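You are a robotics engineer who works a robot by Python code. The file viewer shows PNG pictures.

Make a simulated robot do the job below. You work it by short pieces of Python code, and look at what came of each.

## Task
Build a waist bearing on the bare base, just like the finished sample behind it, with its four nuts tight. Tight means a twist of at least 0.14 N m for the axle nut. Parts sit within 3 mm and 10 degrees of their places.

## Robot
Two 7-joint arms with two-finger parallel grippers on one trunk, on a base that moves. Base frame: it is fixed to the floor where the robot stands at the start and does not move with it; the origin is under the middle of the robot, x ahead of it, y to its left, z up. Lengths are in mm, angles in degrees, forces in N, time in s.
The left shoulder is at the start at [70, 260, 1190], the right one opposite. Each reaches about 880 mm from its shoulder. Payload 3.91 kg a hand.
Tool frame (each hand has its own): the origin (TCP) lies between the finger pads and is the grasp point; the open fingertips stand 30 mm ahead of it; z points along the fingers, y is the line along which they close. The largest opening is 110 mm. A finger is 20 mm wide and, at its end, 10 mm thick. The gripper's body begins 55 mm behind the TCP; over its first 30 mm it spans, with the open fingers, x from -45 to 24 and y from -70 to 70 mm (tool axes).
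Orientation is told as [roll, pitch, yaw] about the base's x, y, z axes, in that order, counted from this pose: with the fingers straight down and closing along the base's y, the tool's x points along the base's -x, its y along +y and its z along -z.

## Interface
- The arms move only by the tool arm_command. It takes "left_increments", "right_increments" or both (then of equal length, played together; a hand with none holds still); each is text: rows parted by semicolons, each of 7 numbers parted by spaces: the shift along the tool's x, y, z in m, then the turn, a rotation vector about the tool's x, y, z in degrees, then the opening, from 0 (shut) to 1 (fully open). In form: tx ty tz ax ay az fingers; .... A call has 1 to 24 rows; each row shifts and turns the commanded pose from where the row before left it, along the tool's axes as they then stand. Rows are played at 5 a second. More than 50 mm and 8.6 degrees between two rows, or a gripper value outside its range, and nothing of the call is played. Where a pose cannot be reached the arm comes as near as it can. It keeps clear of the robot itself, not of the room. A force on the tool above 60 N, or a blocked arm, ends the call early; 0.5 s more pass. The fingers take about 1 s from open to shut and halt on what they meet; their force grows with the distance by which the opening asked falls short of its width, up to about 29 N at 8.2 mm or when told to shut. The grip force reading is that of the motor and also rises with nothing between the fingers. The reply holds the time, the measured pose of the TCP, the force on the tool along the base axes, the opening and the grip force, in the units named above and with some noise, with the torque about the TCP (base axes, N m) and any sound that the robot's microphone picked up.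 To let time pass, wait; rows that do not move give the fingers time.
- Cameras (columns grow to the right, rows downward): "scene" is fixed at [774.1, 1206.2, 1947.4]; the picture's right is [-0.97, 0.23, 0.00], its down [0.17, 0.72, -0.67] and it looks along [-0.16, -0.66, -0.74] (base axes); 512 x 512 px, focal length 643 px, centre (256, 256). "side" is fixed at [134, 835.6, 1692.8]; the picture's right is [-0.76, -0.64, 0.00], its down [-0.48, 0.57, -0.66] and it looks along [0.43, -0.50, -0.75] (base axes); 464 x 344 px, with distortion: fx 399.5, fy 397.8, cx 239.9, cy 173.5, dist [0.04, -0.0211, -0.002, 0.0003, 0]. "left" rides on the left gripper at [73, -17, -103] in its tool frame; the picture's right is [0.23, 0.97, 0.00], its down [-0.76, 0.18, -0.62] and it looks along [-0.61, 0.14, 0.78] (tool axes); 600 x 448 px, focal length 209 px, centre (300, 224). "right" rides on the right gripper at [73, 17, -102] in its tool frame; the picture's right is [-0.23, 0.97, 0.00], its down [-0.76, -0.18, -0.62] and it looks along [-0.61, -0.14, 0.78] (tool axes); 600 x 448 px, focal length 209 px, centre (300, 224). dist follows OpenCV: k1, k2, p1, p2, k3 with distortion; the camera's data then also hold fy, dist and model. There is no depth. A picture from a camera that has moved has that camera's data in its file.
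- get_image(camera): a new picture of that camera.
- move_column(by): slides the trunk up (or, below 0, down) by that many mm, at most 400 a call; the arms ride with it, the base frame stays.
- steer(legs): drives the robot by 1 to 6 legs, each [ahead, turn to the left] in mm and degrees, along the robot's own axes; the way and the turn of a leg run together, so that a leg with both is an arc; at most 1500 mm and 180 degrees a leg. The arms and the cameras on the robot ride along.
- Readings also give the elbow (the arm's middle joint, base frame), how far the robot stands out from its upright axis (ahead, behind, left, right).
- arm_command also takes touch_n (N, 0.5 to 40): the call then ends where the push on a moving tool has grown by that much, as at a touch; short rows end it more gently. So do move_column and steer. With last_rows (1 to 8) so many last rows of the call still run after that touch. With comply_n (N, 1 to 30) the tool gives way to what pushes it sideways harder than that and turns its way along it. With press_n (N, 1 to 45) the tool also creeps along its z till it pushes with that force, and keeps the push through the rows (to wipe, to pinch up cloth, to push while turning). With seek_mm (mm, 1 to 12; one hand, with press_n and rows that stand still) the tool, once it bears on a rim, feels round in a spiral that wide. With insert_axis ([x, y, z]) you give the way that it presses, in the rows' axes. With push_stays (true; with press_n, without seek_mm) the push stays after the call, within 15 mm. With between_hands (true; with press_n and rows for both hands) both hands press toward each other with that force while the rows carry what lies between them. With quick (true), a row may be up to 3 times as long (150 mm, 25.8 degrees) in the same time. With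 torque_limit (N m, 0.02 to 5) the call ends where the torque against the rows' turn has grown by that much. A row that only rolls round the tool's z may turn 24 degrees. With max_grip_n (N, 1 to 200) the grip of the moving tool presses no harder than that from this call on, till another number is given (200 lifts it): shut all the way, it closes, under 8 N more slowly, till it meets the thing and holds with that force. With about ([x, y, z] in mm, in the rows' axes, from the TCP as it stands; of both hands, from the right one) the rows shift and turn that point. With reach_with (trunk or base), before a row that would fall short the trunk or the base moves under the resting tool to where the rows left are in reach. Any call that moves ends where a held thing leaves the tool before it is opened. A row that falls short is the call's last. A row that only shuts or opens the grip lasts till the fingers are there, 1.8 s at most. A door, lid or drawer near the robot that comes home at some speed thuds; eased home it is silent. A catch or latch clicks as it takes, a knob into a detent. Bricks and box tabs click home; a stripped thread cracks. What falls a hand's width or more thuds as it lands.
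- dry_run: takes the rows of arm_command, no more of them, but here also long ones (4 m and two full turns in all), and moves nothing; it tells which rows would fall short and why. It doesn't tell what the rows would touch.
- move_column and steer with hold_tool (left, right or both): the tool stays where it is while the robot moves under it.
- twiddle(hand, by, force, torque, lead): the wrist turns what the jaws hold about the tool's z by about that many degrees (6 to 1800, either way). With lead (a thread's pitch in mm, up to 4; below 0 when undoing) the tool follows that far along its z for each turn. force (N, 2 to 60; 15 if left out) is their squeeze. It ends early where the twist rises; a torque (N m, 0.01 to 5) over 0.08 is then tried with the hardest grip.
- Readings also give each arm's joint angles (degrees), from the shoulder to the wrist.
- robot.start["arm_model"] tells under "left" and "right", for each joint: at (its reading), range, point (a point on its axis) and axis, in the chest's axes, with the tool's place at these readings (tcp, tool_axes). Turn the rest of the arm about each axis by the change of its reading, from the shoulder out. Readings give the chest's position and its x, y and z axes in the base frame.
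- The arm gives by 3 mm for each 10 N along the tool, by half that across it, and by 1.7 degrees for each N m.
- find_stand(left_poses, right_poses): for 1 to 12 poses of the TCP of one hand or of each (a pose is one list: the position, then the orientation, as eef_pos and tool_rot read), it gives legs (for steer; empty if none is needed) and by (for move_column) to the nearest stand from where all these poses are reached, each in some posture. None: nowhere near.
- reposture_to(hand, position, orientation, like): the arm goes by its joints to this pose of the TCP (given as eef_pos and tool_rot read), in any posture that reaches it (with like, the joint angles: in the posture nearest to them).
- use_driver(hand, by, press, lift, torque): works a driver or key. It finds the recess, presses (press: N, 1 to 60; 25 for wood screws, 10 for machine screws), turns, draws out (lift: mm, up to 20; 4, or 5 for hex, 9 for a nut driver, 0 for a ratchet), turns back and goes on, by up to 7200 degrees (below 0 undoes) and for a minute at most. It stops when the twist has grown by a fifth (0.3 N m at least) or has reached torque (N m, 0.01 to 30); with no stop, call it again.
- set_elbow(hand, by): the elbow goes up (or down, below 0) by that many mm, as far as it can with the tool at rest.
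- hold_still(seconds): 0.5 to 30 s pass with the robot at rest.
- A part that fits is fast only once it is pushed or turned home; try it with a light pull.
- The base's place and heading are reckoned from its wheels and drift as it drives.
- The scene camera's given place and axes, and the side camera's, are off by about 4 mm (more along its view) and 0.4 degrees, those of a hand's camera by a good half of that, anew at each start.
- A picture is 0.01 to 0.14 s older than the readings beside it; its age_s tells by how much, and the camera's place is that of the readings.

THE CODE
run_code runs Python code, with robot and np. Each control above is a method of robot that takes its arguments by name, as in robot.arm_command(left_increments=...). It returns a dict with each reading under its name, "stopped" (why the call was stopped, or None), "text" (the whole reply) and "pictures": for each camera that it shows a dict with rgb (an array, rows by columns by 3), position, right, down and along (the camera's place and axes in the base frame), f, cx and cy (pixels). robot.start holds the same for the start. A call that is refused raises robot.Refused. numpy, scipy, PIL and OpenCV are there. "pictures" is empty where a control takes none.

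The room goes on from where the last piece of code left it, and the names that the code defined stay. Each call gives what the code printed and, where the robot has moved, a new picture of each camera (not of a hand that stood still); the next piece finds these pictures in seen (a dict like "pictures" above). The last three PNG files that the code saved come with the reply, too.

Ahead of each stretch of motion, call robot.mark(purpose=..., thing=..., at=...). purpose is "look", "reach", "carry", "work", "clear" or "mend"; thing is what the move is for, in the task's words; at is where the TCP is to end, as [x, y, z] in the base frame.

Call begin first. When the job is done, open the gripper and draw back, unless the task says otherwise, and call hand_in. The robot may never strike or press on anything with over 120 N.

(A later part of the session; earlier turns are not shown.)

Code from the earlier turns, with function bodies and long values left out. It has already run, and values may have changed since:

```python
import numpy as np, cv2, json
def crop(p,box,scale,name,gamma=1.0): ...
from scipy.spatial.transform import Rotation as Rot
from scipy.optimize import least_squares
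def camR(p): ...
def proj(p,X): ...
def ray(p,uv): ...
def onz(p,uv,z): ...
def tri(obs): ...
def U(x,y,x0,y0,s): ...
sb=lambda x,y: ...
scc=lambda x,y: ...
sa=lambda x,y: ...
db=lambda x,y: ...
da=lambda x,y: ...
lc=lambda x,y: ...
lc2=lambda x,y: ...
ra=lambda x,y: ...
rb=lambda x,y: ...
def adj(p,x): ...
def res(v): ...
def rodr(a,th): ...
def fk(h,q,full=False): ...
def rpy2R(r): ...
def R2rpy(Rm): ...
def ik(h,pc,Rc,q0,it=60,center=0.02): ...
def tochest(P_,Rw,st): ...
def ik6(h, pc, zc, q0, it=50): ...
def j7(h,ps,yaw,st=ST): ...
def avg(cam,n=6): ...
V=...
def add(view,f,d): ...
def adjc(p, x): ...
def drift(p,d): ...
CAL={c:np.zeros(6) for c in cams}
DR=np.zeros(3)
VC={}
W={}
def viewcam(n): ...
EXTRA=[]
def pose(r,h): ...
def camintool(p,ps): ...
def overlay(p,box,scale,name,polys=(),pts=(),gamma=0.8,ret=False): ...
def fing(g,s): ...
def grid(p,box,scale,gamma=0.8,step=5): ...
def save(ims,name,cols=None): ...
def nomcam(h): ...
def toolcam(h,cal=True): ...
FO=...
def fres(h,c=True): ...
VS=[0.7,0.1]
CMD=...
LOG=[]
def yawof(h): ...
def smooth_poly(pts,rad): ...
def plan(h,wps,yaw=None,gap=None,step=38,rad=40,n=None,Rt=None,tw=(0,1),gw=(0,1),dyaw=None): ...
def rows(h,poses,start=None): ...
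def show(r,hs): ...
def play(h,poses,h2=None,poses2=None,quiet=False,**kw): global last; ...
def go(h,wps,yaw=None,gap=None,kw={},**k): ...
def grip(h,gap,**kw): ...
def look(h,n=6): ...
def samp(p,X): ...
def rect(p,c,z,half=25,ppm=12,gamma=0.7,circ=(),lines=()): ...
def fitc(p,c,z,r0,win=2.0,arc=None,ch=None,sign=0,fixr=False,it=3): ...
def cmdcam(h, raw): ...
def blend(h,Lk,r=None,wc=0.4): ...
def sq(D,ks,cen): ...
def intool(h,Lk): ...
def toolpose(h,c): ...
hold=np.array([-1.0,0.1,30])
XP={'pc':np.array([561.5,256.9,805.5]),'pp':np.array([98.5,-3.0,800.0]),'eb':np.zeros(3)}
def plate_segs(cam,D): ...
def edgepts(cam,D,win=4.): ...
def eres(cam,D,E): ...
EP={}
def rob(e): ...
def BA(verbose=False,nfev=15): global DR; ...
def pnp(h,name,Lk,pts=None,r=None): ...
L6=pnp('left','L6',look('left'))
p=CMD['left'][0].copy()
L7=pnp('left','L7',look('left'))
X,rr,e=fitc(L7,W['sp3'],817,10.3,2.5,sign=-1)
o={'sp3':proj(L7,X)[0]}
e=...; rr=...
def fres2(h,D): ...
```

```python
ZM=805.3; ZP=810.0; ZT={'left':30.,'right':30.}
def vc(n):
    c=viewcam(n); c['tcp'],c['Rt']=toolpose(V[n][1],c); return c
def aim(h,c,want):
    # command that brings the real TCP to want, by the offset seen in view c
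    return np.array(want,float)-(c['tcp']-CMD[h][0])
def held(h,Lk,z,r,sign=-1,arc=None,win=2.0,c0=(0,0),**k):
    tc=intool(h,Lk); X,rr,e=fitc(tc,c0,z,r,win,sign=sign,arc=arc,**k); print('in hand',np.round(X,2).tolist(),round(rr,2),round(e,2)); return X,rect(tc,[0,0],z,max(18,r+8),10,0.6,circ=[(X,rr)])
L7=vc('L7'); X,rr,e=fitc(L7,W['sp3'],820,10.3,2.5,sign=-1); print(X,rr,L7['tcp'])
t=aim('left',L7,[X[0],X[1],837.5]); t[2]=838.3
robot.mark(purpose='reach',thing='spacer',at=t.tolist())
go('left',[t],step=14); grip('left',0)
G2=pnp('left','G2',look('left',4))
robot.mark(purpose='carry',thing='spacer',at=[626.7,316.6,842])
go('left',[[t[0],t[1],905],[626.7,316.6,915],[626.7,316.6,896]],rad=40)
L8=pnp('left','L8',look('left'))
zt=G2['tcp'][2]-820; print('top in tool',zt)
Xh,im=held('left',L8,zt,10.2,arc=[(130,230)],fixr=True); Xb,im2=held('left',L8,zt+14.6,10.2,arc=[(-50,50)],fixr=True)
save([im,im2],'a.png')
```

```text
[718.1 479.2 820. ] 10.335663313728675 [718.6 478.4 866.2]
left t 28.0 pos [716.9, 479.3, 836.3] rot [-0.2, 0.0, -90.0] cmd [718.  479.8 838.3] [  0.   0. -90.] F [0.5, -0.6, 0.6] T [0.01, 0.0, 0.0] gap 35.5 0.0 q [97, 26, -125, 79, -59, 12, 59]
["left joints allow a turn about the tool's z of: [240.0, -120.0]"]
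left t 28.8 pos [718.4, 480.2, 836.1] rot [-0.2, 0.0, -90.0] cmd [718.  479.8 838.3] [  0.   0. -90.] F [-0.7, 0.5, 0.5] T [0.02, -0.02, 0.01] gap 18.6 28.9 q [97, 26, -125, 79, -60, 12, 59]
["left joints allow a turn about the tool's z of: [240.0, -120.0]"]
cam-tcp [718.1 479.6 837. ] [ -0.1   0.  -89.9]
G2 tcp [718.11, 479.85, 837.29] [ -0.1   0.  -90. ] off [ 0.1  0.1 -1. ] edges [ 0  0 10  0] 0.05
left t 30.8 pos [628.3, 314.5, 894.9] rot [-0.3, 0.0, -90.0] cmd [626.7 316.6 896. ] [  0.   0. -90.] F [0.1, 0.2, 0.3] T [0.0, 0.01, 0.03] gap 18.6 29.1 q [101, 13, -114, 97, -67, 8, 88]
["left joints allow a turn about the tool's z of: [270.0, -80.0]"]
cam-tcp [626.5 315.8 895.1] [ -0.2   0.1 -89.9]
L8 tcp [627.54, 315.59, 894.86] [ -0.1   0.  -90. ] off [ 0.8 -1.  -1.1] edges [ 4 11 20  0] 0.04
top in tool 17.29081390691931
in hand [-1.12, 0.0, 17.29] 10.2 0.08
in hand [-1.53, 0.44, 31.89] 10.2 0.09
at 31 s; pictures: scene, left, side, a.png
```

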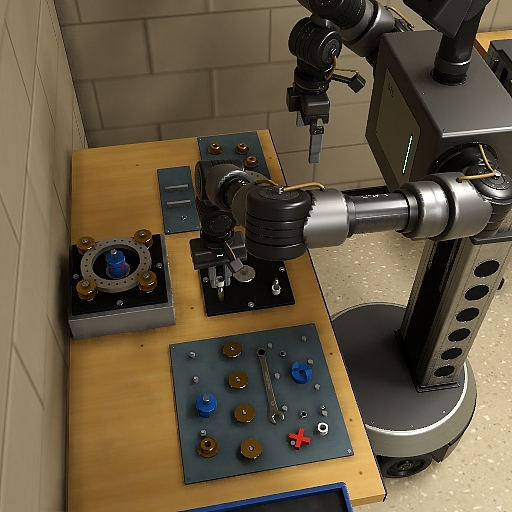

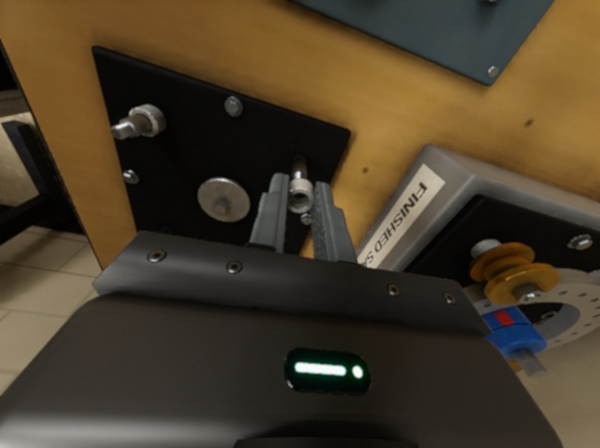

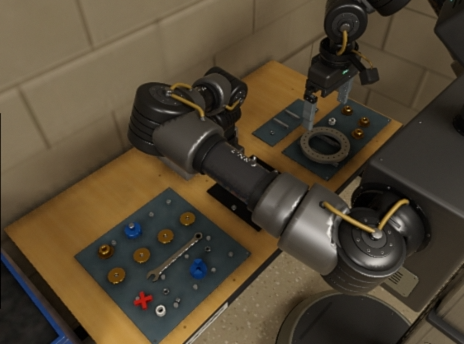

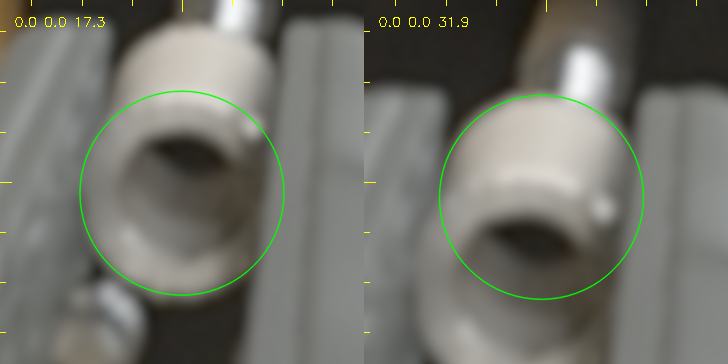

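```python
save([rect(L8,W['disc'],z,24,12,0.8) for z in (815,827)],'b.png')
save([grid(L8,(460,230,600,385),7,0.6)],'c.png')
def seat(h,c,stud,hold,zseat,over=1.5,fast_to=None,tn=8,step=5):
    want=np.array(stud,float)-c['Rt']@np.array([hold[0],hold[1],0]); want[2]=zseat
    t=aim(h,c,want); print('shift',t-CMD[h][0]); p=CMD[h][0]; t[2]-=over
    return go(h,[[t[0],t[1],p[2]-4],t],step=step,rad=2,kw=dict(touch_n=tn))
seat('left',L8,W['st_fl'],[-1.25,0.1],842)
L9=pnp('left','L9',look('left')); print(W['st_fl']-L9['tcp'])
```

```text
shift [ -0.9   2.2 -52.9]
left t 32.9 pos [626.0, 317.8, 873.7] rot [-0.2, 0.0, -90.0] cmd [626.  317.8 873.7] [  0.   0. -90.] F [-0.7, 0.8, 0.8] T [-0.01, -0.03, -0.04] gap 18.6 29.1 q [99, 13, -115, 97, -66, 6, 88]
STOPPED: stopped in row 8 (left hand): the force on the tool changed by as much as was asked; the commanded pose now lies on the row's line, as far along as the tool got
["left joints allow a turn about the tool's z of: [270.0, -90.0]", "stopped in row 8 (left hand): the force on the tool changed by as much as was asked; the commanded pose now lies on the row's line, as far along as the tool got"]
cam-tcp [622.8 317.5 873.6] [ -0.2   0.  -90.1]
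L9 tcp [624.99, 317.8, 873.53] [ -0.1   0.  -90. ] off [-1.   0.  -0.2] edges [ 1 11 18  0] 0.05
[  1.8  -1.2 -19.2]
at 33 s; pictures: scene, left, side, b.png, c.png
```

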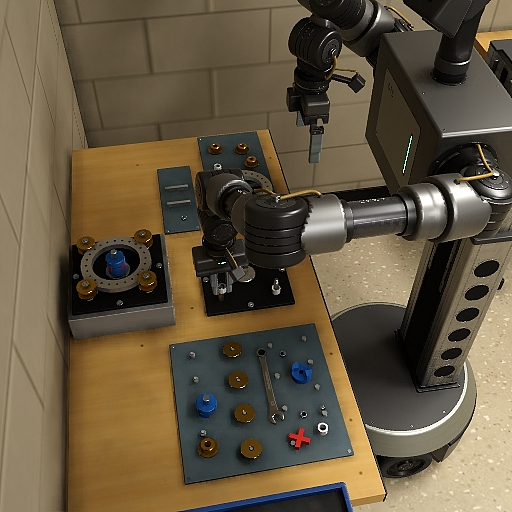

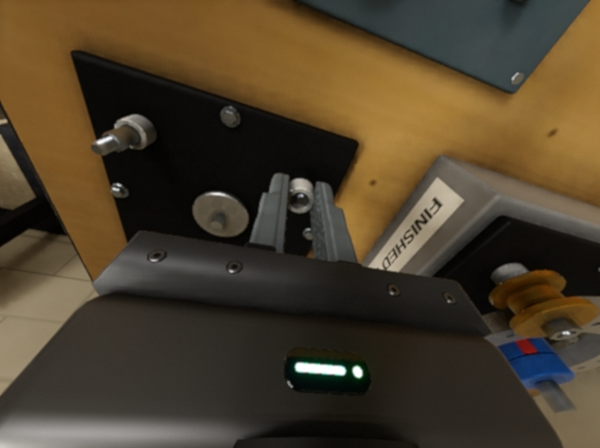

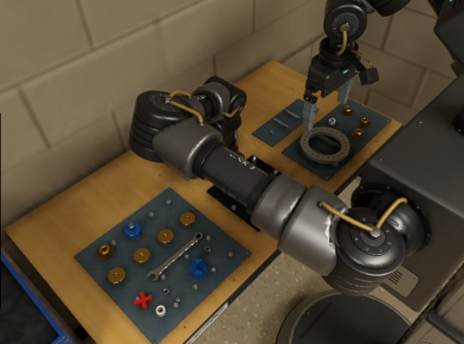

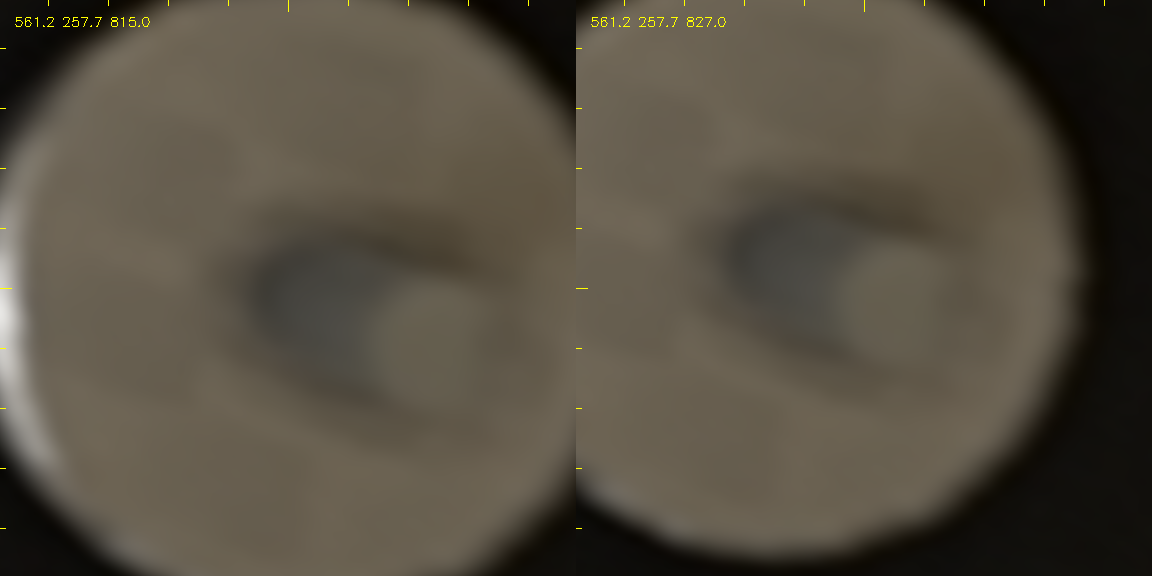

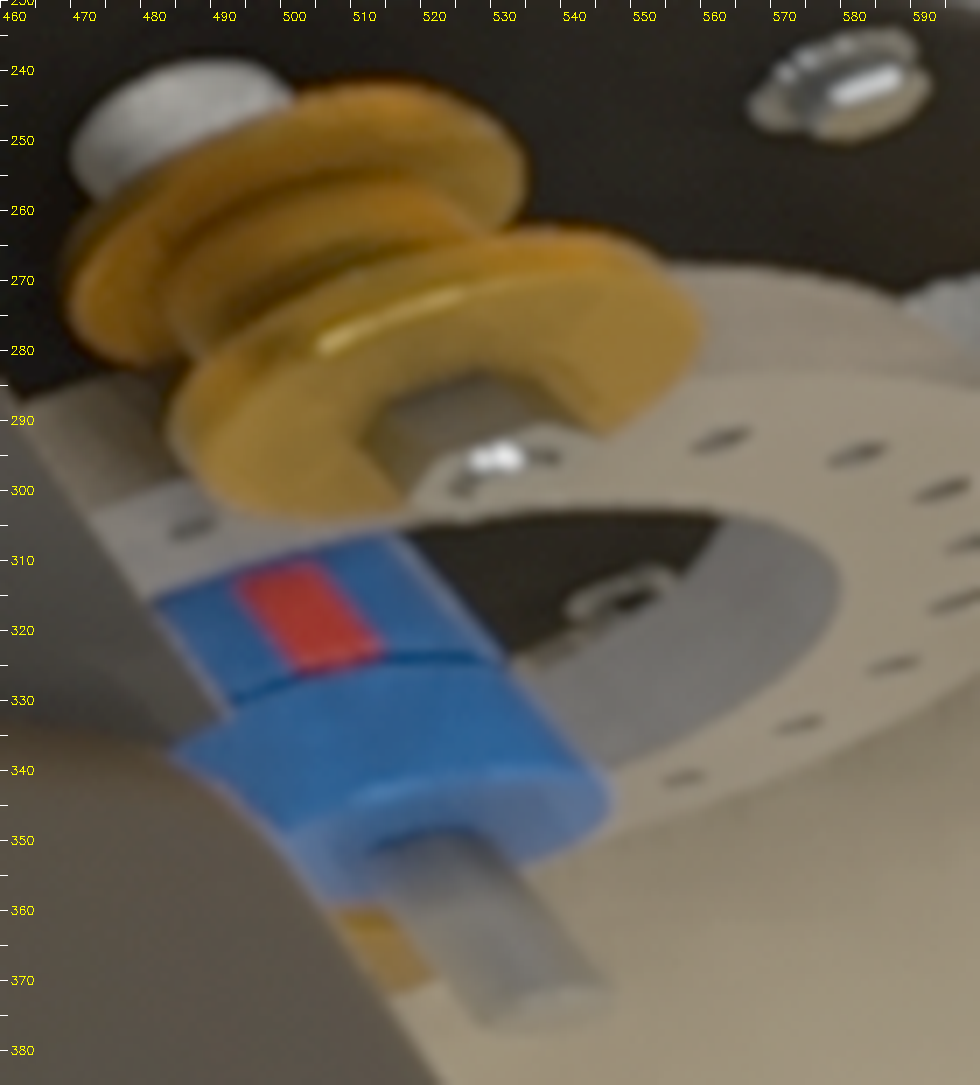

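```python
def play(h,poses,h2=None,poses2=None,quiet=False,**kw):
    global last
    if h2:
        n=max(len(poses),len(poses2)); poses=poses+[poses[-1]]*(n-len(poses)); poses2=poses2+[poses2[-1]]*(n-len(poses2))
    for i in range(0,len(poses),24):
        a={h+'_increments':rows(h,poses[i:i+24])}
        if h2: a[h2+'_increments']=rows(h2,poses2[i:i+24])
        r=robot.arm_command(**a,**kw); last=r; LOG.append({k:v for k,v in r.items() if k!='pictures'})
        for hh,pp in [(h,poses)]+([(h2,poses2)] if h2 else []):
            seq=[tuple(CMD[hh])]+pp[i:i+24]; rd=np.array(r[hh+'_eef_pos'],float)
            CMD[hh]=list(seq[-1])
            if r['stopped']:
                best=None
                for A_,B_ in zip(seq[:-1],seq[1:]):
                    d=B_[0]-A_[0]; u=np.clip((rd-A_[0])@d/max(d@d,1e-9),0,1); q=A_[0]+u*d; e=np.linalg.norm(q-rd)
                    if best is None or e<best[0]: best=(e,q,A_[1]@Rot.from_rotvec(u*Rot.from_matrix(A_[1].T@B_[1]).as_rotvec()).as_matrix(),B_[2])
                CMD[hh]=list(best[1:])
            if 'press_n' in kw or 'comply_n' in kw: CMD[hh][0]=rd
        if r['stopped']: break
    if not quiet: show(r,[h]+([h2] if h2 else []))
    return r
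def show(r,hs):
    for h in hs:
        print(h,'t',r['time_s'],'pos',r[h+'_eef_pos'],'rot',r[h+'_tool_rot'],'cmd',CMD[h][0],'F',r[h+'_force'],'T',r[h+'_ft_torque'],'gap',r[h+'_finger_gap'],r[h+'_gripper_force'],'q',np.round(r[h+'_joint angles']).astype(int).tolist())
    ex=[l[:200] for l in r['text'].split('\n') if not l.startswith(('left_','right_','time_s','trunk travel','robot x','stands out','chest ','left joints allow','right joints allow'))]
    if ex: print(ex)
CMD['left'][0]=np.array([625.8,318.8,873.7])
p=CMD['left'][0]; Rm=CMD['left'][1]
t=p+[1.6,0,0]
play('left',[(t+[0,0,0.4],Rm,0),(t,Rm,0)]+[(t-[0,0,z],Rm,0) for z in np.arange(3,34.1,4.4)],touch_n=8)
L9=pnp('left','L9',look('left')); print(W['st_fl']-L9['tcp'])
```

```text
left t 35.2 pos [627.7, 318.1, 840.0] rot [-0.1, -0.1, -90.0] cmd [627.4 318.8 839.9] F [1.9, -2.8, 4.2] T [-0.05, 0.0, 0.01] gap 18.6 28.8 q [95, 12, -116, 94, -65, 3, 86]
cam-tcp [627.5 316.5 839.8] [ -0.  -0. -90.]
L9 tcp [627.12, 317.36, 840.96] [ -0.1  -0.1 -90. ] off [-0.3 -1.4  1.1] edges [ 1 10 17  0] 0.05
[-0.4 -0.8 13.4]
at 35 s; pictures: scene, left, side
```

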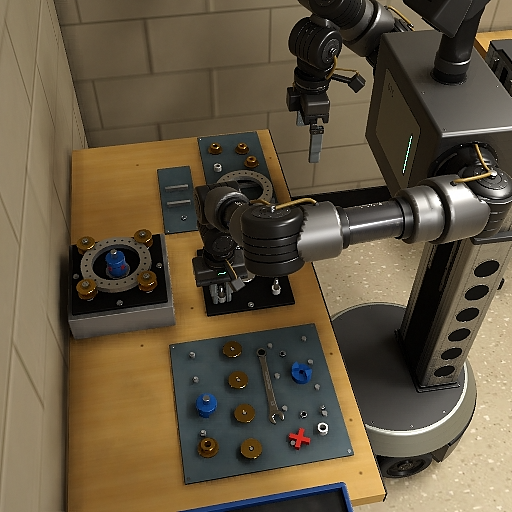

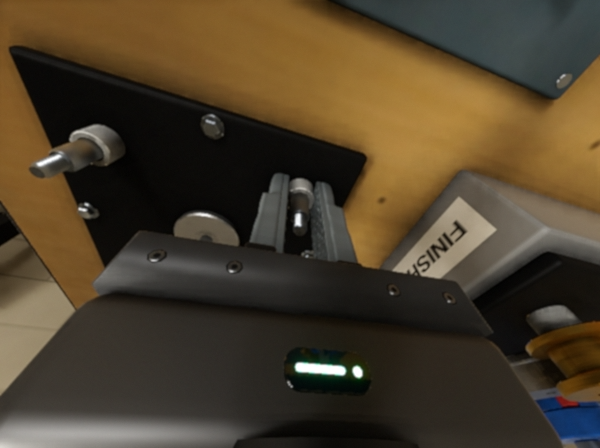

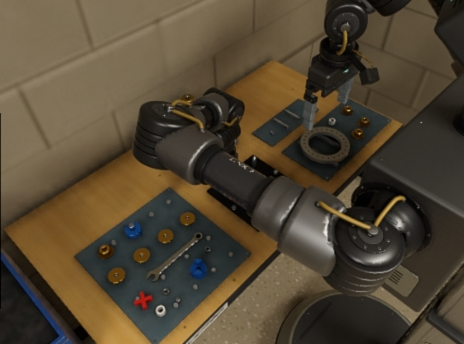

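```python
def release(h,gap,thing,dz=0.0,n=2):
    p=CMD[h][0].copy(); robot.mark(purpose='clear',thing=thing,at=[p[0],p[1],p[2]+55])
    play(h,[(p+[0,0,dz],CMD[h][1],gap)],quiet=True); return p
p=release('left',34,'spacer',dz=0.8)
print(W['sp2'],W['sp4'],W['odd'])
robot.mark(purpose='reach',thing='spacer',at=[503,675,885])
pl=plan('left',[[p[0],p[1],915],[530,620,915],[503,675,885]],yaw=-130,gap=34,rad=35,tw=(0.25,1))
pr=plan('right',[[520,-60,1020],[546,-129,872]],yaw=-90,gap=36,rad=80,n=len(pl))
print(len(pl),max(np.linalg.norm(a[0]-b[0]) for a,b in zip(pr[:-1],pr[1:])))
play('left',pl,'right',pr)
L10=pnp('left','L10',look('left')); R3=pnp('right','R3',look('right'))
save([grid(L10,(255,140,345,230),11,0.6)],'a.png')
```

```text
[503.2 673.8 820. ] [ 544.7 -129.4  819. ] [489.5 631.7 816.8]
13 41.906123887448736
left t 39.6 pos [501.7, 672.7, 885.4] rot [-0.1, -0.1, -130.0] cmd [503. 675. 885.] F [1.1, -1.1, -0.2] T [0.03, 0.06, -0.02] gap 33.8 0.1 q [112, 73, -126, 125, -74, -3, 15]
right t 39.6 pos [548.0, -129.0, 872.8] rot [0.1, -0.2, -90.1] cmd [ 546. -129.  872.] F [1.0, 0.6, 0.9] T [0.0, 0.01, 0.03] gap 36.3 0.1 q [104, 45, -123, 111, -65, 1, -121]
cam-tcp [502.5 673.9 886.1] [  -0.1   -0.2 -130. ]
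L10 tcp [502.37, 673.98, 885.56] [  -0.1   -0.1 -130.1] off [-0.6 -1.   0.6] edges [14  3  0  0] 0.25
cam-tcp [ 547.8 -128.5  871.3] [  0.1  -0.1 -90.1]
R3 tcp [547.13, -128.85, 872.02] [  0.1  -0.1 -90. ] off [1.1 0.1 0. ] edges [0 0 0 0] 0.00
at 40 s; pictures: scene, right, left, side, a.png
```

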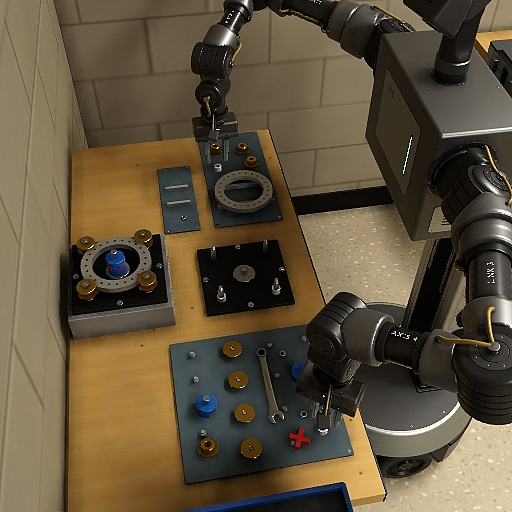

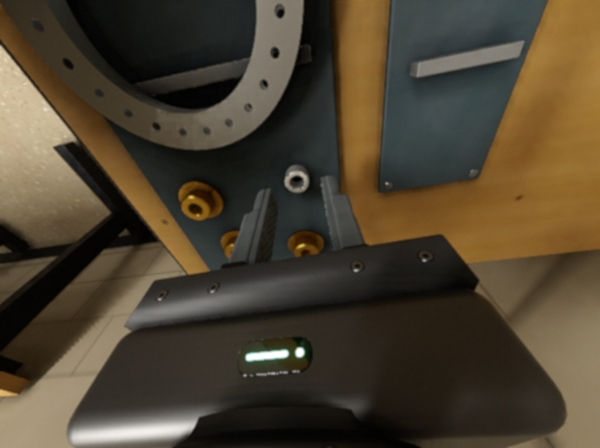

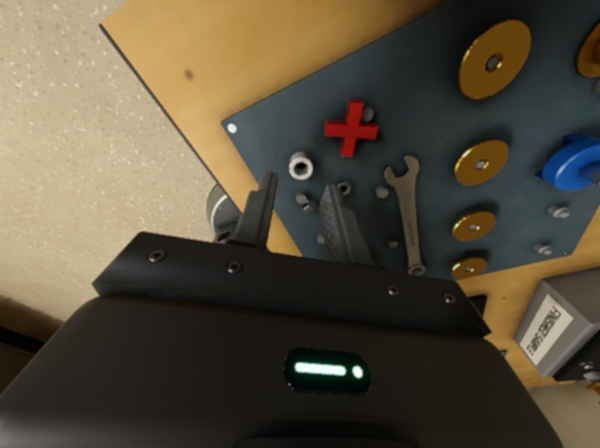

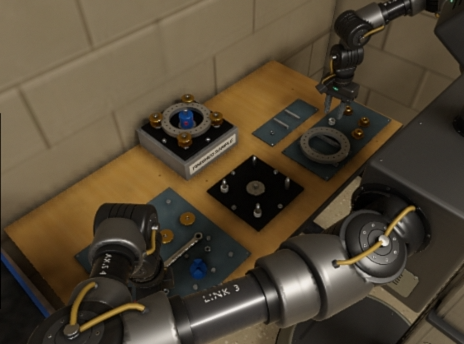

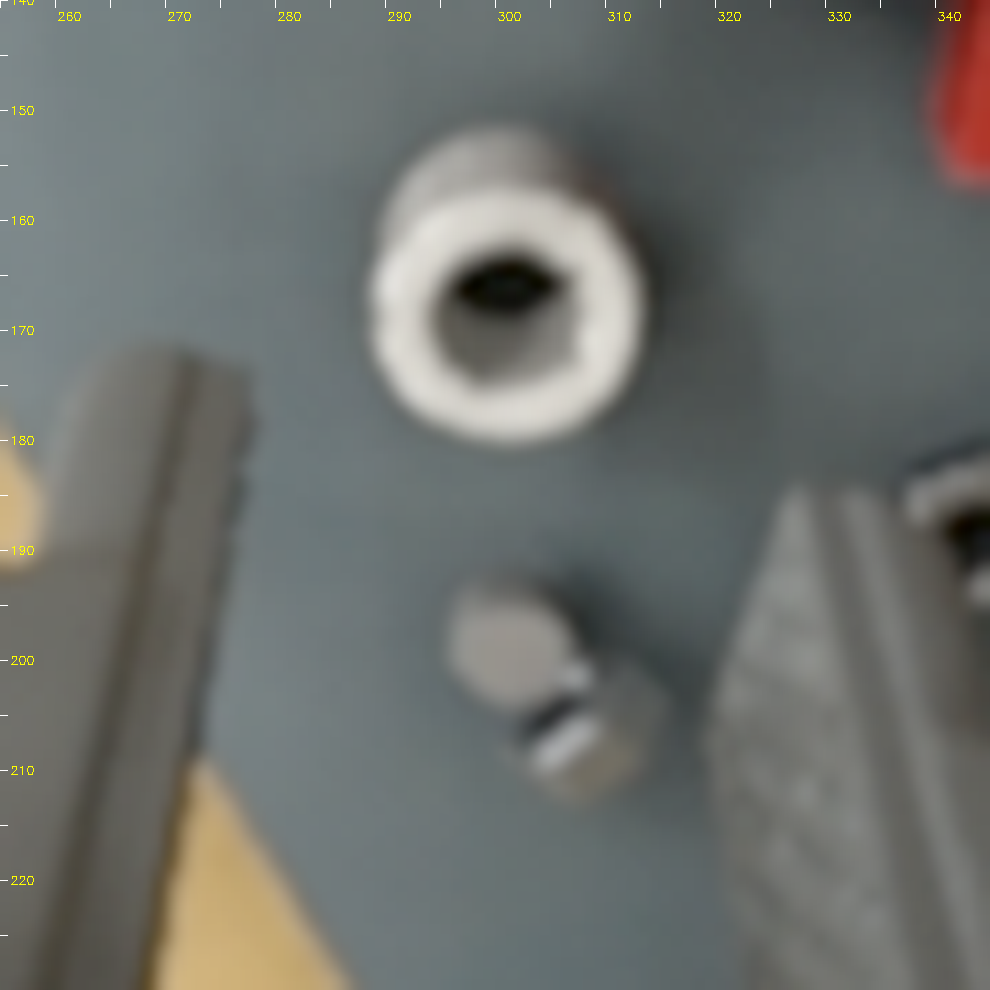

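```python
ims=[];o={}
for k,z,r0,w,sg in [('sp2',820,10.3,2.5,-1),('up4',820,20,3,0),('up3',820,20,3,0),('up2',820,20,3,0),('peg3',813,5,2,0),('peg6',813,5,2,0)]:
    X,rr,e=fitc(L10,W[k],z,r0,w,sign=sg); print(k,X,X-W[k],round(rr,2),round(e,2)); o[k]=proj(L10,X)[0]
    ims.append(rect(L10,W[k],z,25,6,circ=[(X,rr)]))
add('L10',lambda x,y:np.array([x,y]),o); EP['L10']=[]
X,rr,e=fitc(R3,W['sp4'],820,10.3,3.5,sign=-1); print('sp4',X,rr,e); ims.append(rect(R3,W['sp4'],820,25,6,circ=[(X,rr)]))
add('R3',lambda x,y:np.array([x,y]),{'sp4':proj(R3,X)[0]})
ims.append(rect(R3,W['lo2'],823,25,6))
save(ims,'a.png',4)
save([grid(R3,(160,150,420,280),4.6,0.6)],'b.png')
save([rect(vc(n),[505,-5],836,95,3) for n in ['R3','right','R2','scene']],'c.png',2)
```

```text
sp2 [503.4 674.  820. ] [ 0.3  0.2 -0. ] 10.31 0.09
up4 [646.5 682.9 820. ] [ 0.8 -0.5 -0.2] 19.99 0.09
up3 [641.8 609.1 820. ] [ 0.4  0.1 -0.1] 20.1 0.14
up2 [637.3 533.5 820. ] [ 0.3  0.  -0.1] 20.36 0.22
peg3 [561.8 612.8 813. ] [ 0.2 -0.6 -0.3] 5.34 0.09
peg6 [488.5 641.9 813. ] [ 0.4 -0.6 -0.7] 5.27 0.16
sp4 [ 545.1 -130.3  820. ] 10.427442644001008 0.1425464175484843
at 40 s; pictures: a.png, b.png, c.png
```

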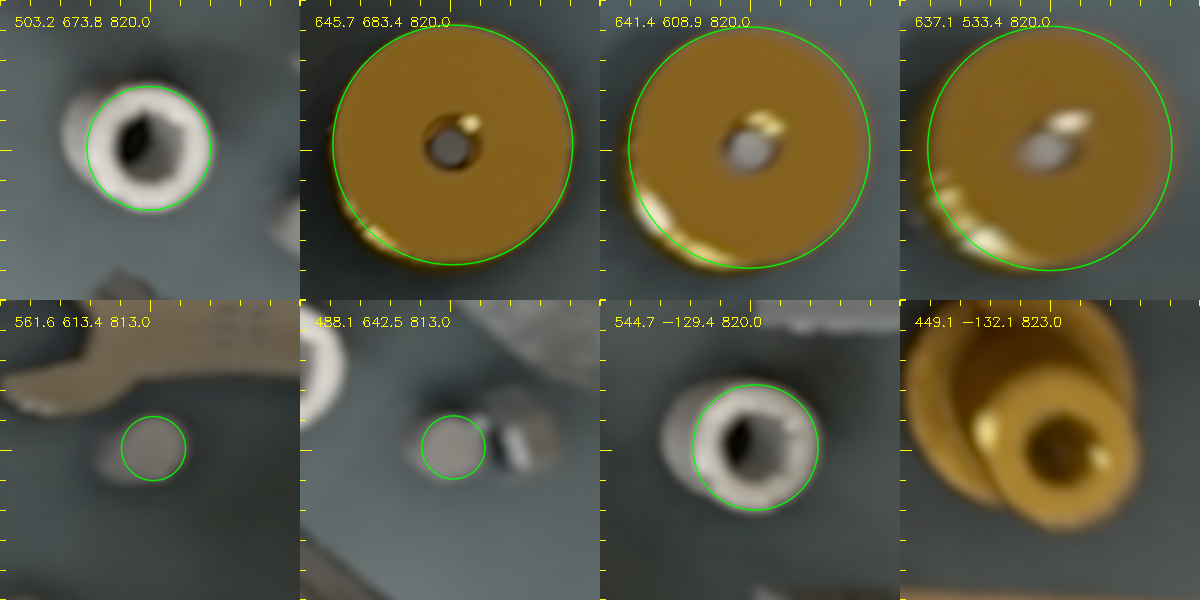

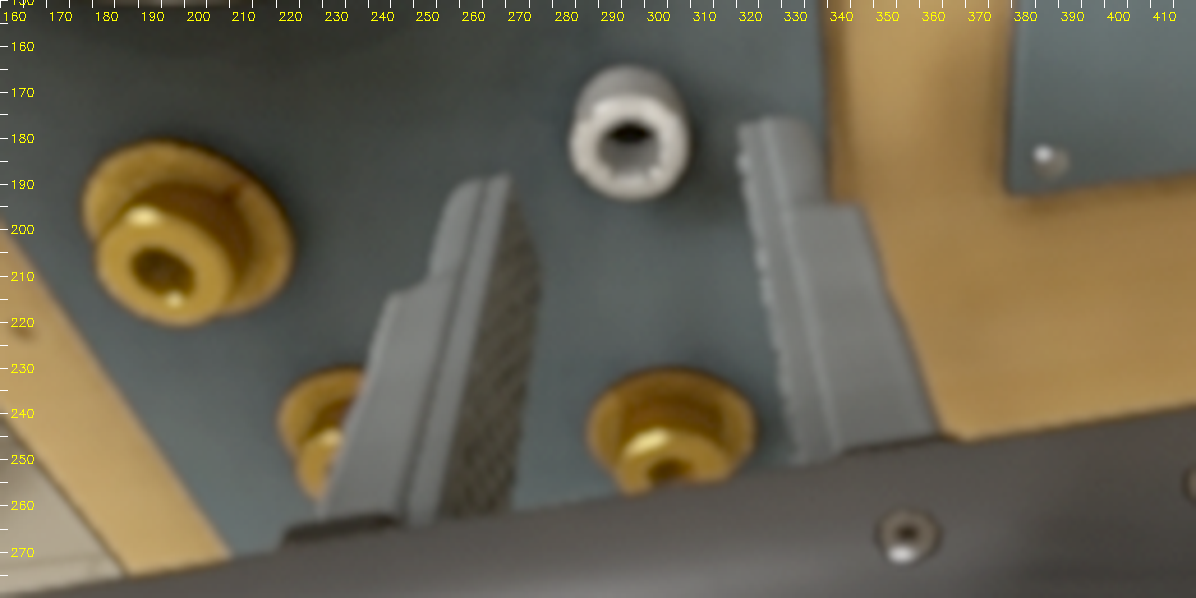

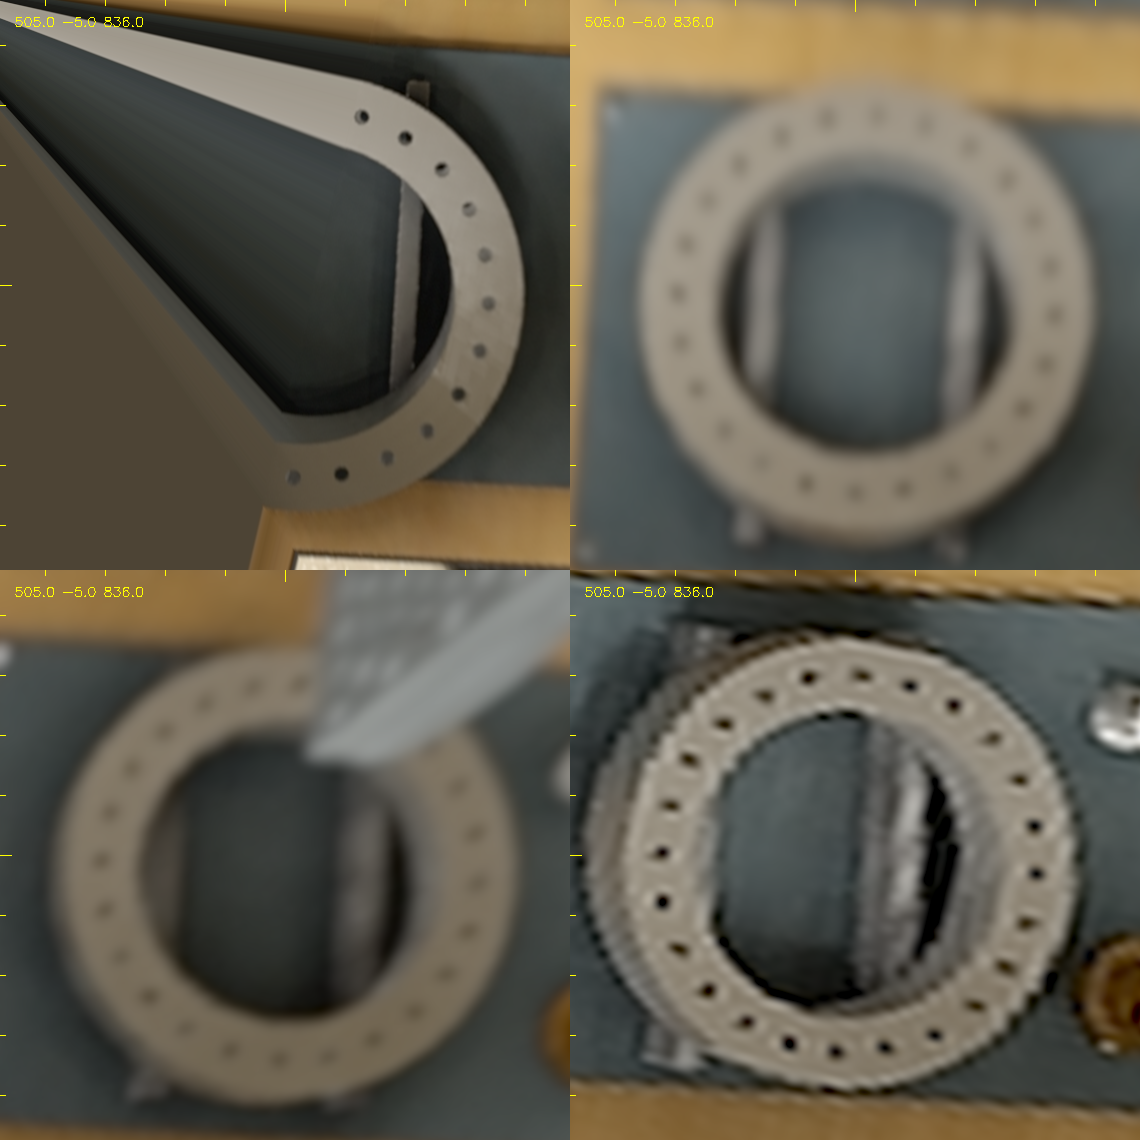

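```python
Xl,_,_=fitc(L10,W['sp2'],820,10.3,2.5,sign=-1); Xr,_,_=fitc(R3,W['sp4'],820,10.3,3.5,sign=-1)
tl=aim('left',L10,[Xl[0],Xl[1],838]); tr=aim('right',R3,[Xr[0],Xr[1],838.5])
robot.mark(purpose='reach',thing='spacer',at=tl.tolist())
pl=plan('left',[tl+[0,0,20],tl],step=16); pr=plan('right',[tr+[0,0,15],tr],n=len(pl))
play('left',pl,'right',pr)
play('left',[(tl,CMD['left'][1],0)],'right',[(tr,CMD['right'][1],0)])
G3=pnp('left','G3',look('left')); EP['G3']=[]; G4=pnp('right','G4',look('right'))
X1,im1=held('left',G3,G3['tcp'][2]-820,10.2,arc=[(130,230)],fixr=True)
X2,im2=held('right',G4,G4['tcp'][2]-820,10.2,arc=[(130,230)],fixr=True)
save([im1,im2],'a.png')
save([grid(G3,(270,160,360,260),10,0.5)],'b.png')
```

```text
left t 41.0 pos [503.1, 674.1, 835.8] rot [-0.2, -0.1, -129.9] cmd [504.1 675.1 837.4] F [0.3, 0.7, -0.7] T [0.02, 0.0, 0.02] gap 33.8 0.0 q [101, 71, -126, 121, -67, -9, 12]
right t 41.0 pos [543.7, -130.9, 837.3] rot [0.1, -0.2, -90.0] cmd [ 544.  -130.4  838.5] F [0.0, -0.2, 0.1] T [0.0, 0.01, 0.01] gap 36.3 0.0 q [98, 45, -123, 109, -62, -3, -123]
left t 41.8 pos [503.0, 674.2, 835.6] rot [-0.2, -0.1, -129.9] cmd [504.1 675.1 837.4] F [-0.1, 0.3, 0.4] T [-0.04, -0.02, 0.01] gap 18.6 28.8 q [101, 71, -126, 121, -67, -9, 12]
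right t 41.8 pos [543.9, -130.7, 837.4] rot [0.1, -0.2, -90.0] cmd [ 544.  -130.4  838.5] F [0.8, -0.5, -0.2] T [0.01, -0.01, 0.04] gap 19.0 29.4 q [98, 45, -123, 109, -62, -3, -123]
cam-tcp [502.6 675.3 836.6] [  -0.1   -0.  -129.9]
G3 tcp [502.98, 674.72, 836.87] [  -0.1   -0.1 -130. ] off [-1.1 -0.3 -0.6] edges [10  3  0  0] 0.04
cam-tcp [ 543.8 -131.2  838. ] [  0.   -0.1 -90. ]
G4 tcp [543.9, -130.74, 838.0] [  0.   -0.1 -90. ] off [-0.1 -0.3 -0.5] edges [0 0 0 0] 0.00
in hand [-0.26, -0.41, 16.87] 10.2 0.1
in hand [0.39, 0.04, 18.0] 10.2 0.07
at 42 s; pictures: scene, right, left, side, a.png, b.png
```

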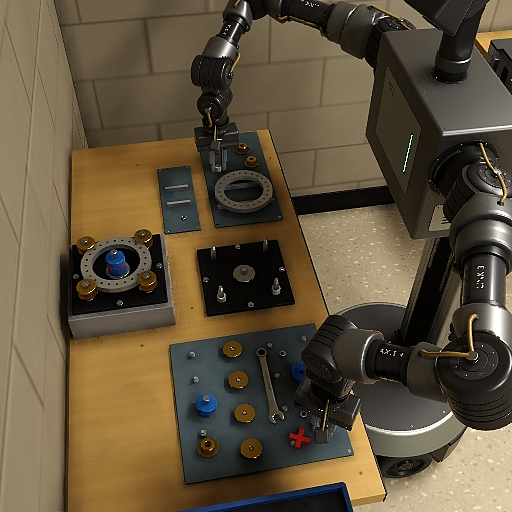

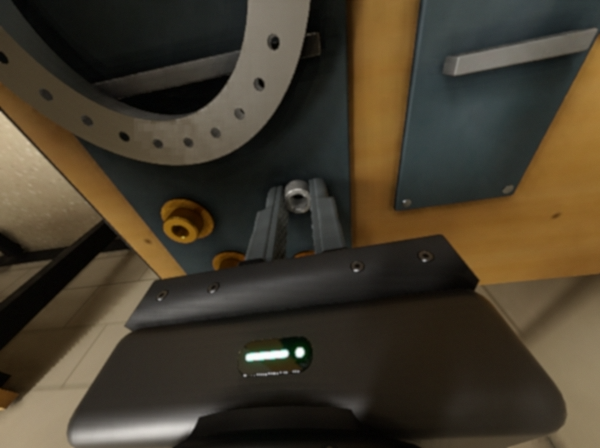

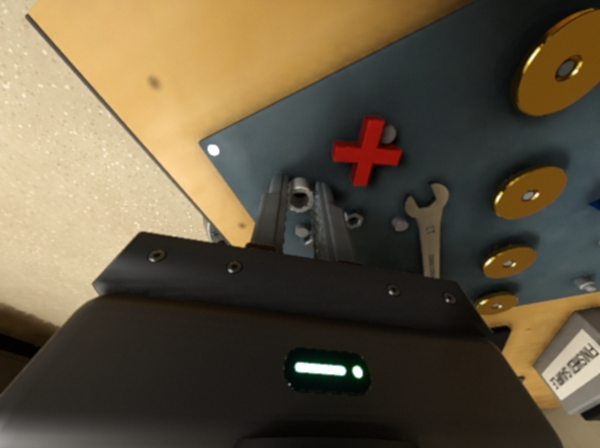

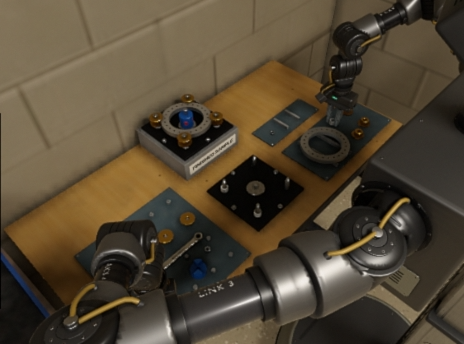

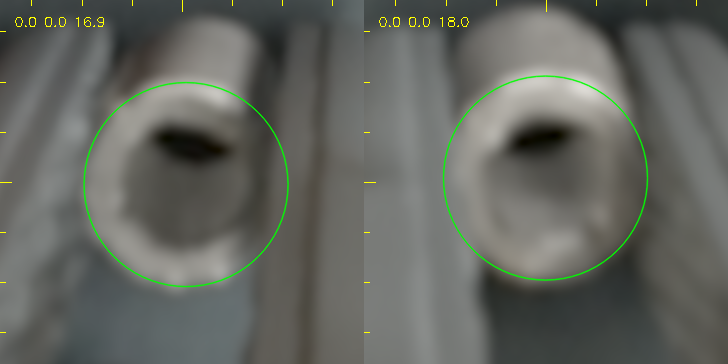

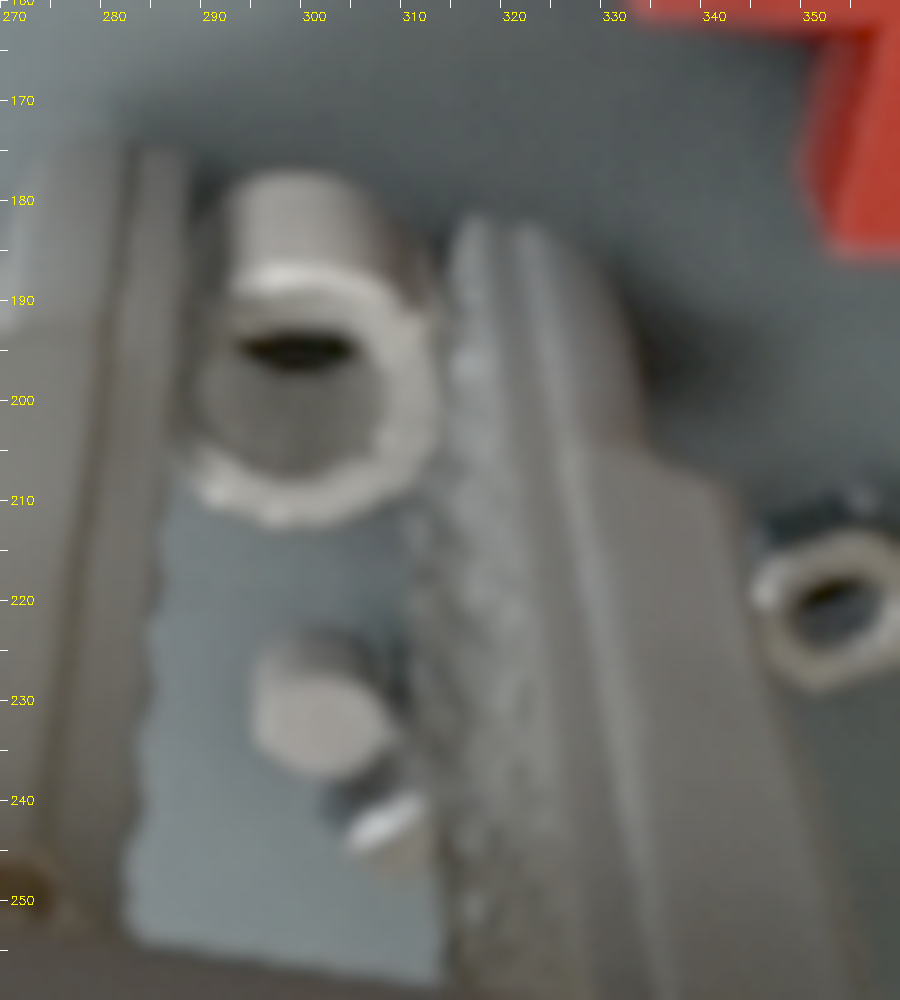

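```python
def carry(h,stud,zc,zh,yaw=None,hold=(0,0),rad=28,via=None,**k):
    p=CMD[h][0]; Rt=CMD[h][1] if yaw is None else rpy2R([0,0,yaw]); t=np.array(stud,float)-Rt@np.array([hold[0],hold[1],0])
    return plan(h,[[p[0],p[1],zc-10]]+(via or [])+[[t[0],t[1],zc],[t[0],t[1],zh]],yaw=yaw,rad=rad,tw=(0.12,0.85),**k)
def nudge(h,c,stud,hold):
    d=np.array(stud,float)-(c['tcp']+c['Rt']@np.array([hold[0],hold[1],0])); d[2]=0; print('miss',np.round(d[:2],2).tolist()); return d
def lower(h,d,dz,tn=8,step=4.5,**kw):
    p,Rm,g=CMD[h]; n=max(2,int(np.ceil(dz/step))); ps=[]
    for i in range(1,n+1): ps.append((p+d*min(1,i/2)-[0,0,dz*i/n],Rm,g))
    return play(h,ps,touch_n=tn,**kw)
holdL=[-0.4,-0.1]; holdR=[0.4,0.0]
robot.mark(purpose='carry',thing='spacer',at=[495.7,199,842])
play('left',carry('left',W['st_nr'],935,890,yaw=-110,hold=holdL))
L11=pnp('left','L11',look('left')); d=nudge('left',L11,W['st_nr'],holdL)
X1,im1=held('left',L11,16.5,10.2,arc=[(130,230)],fixr=True); X1,im2=held('left',L11,31.1,10.2,arc=[(-50,50)],fixr=True)
save([im1,im2],'a.png')
```

```text
left t 45.7 pos [494.8, 198.3, 889.2] rot [0.0, 0.0, -109.9] cmd [495.9 199.4 890. ] F [0.1, 0.2, -0.8] T [0.03, 0.02, 0.01] gap 18.6 29.4 q [102, -6, -111, 109, -65, 4, 98]
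cam-tcp [494.7 199.1 889.2] [   0.     0.  -109.9]
L11 tcp [495.21, 198.8, 889.1] [  -0.    0. -110.] off [-0.7 -0.6 -0.9] edges [12  0 16  6] 0.07
miss [0.71, 0.55]
in hand [-1.35, 0.67, 16.5] 10.2 0.07
in hand [-0.47, 0.19, 31.1] 10.2 0.05
at 46 s; pictures: scene, left, side, a.png
```

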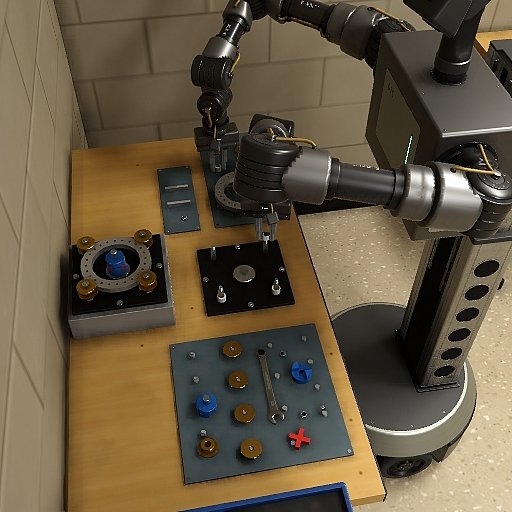

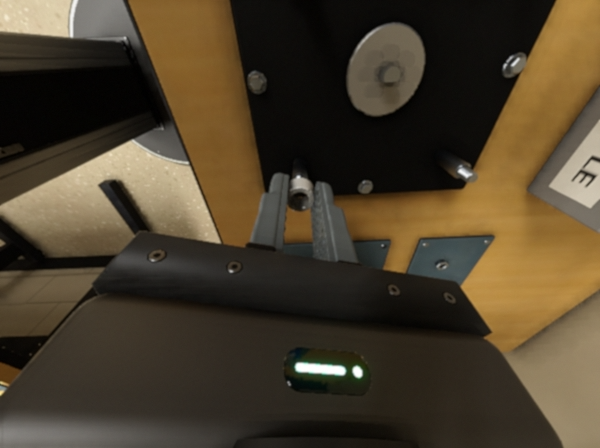

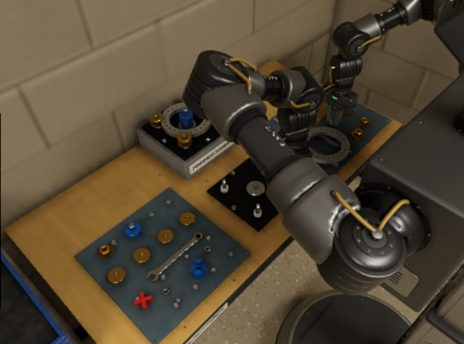

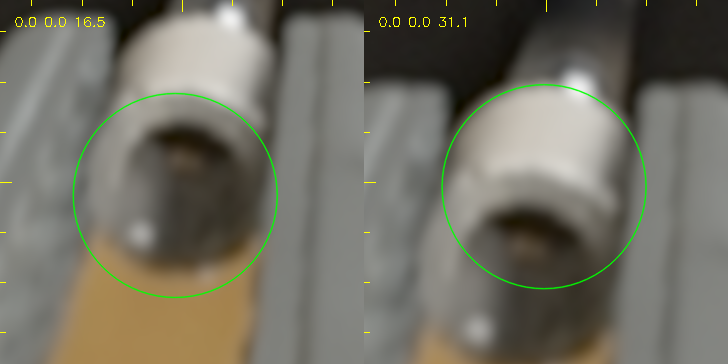

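```python
def stretch(im,lo=2,hi=98):
    g=im.astype(float); a,b=np.percentile(g[40:-20,20:-20].mean(2),[lo,hi]); return np.clip((g-a)/(b-a)*200+30,0,255).astype(np.uint8)
L11=pnp('left','L11',look('left',16))
save([stretch(rect(c_,W['disc'],z,14,18,1.0)) for c_ in (L11,L8) for z in (815,831)],'a.png',2)
lower('left',d,889.1-841+1.0)
L12=pnp('left','L12',look('left',12)); print(W['st_nr']-L12['tcp'])
save([stretch(rect(L12,W['disc'],z,14,18,1.0)) for z in (815,831)],'b.png',2)
```

```text
cam-tcp [494.7 199.1 889.2] [   0.     0.  -109.9]
L11 tcp [495.2, 198.81, 889.1] [  -0.    0. -110.] off [-0.7 -0.5 -0.9] edges [12  0 15  6] 0.07
left t 48.3 pos [495.6, 198.5, 841.1] rot [-0.1, -0.2, -109.9] cmd [496.6 199.9 840.9] F [-5.2, -1.5, 3.2] T [0.0, 0.08, 0.01] gap 18.6 29.2 q [96, -6, -115, 105, -63, 0, 95]
cam-tcp [494.  200.2 839.7] [  -0.2   -0.1 -110. ]
L12 tcp [495.68, 199.08, 841.16] [  -0.    -0.1 -110. ] off [-1.  -0.8  0.3] edges [ 8  0 14 11] 0.06
[ 0.  -0.1 13.2]
at 48 s; pictures: scene, left, side, a.png, b.png
```

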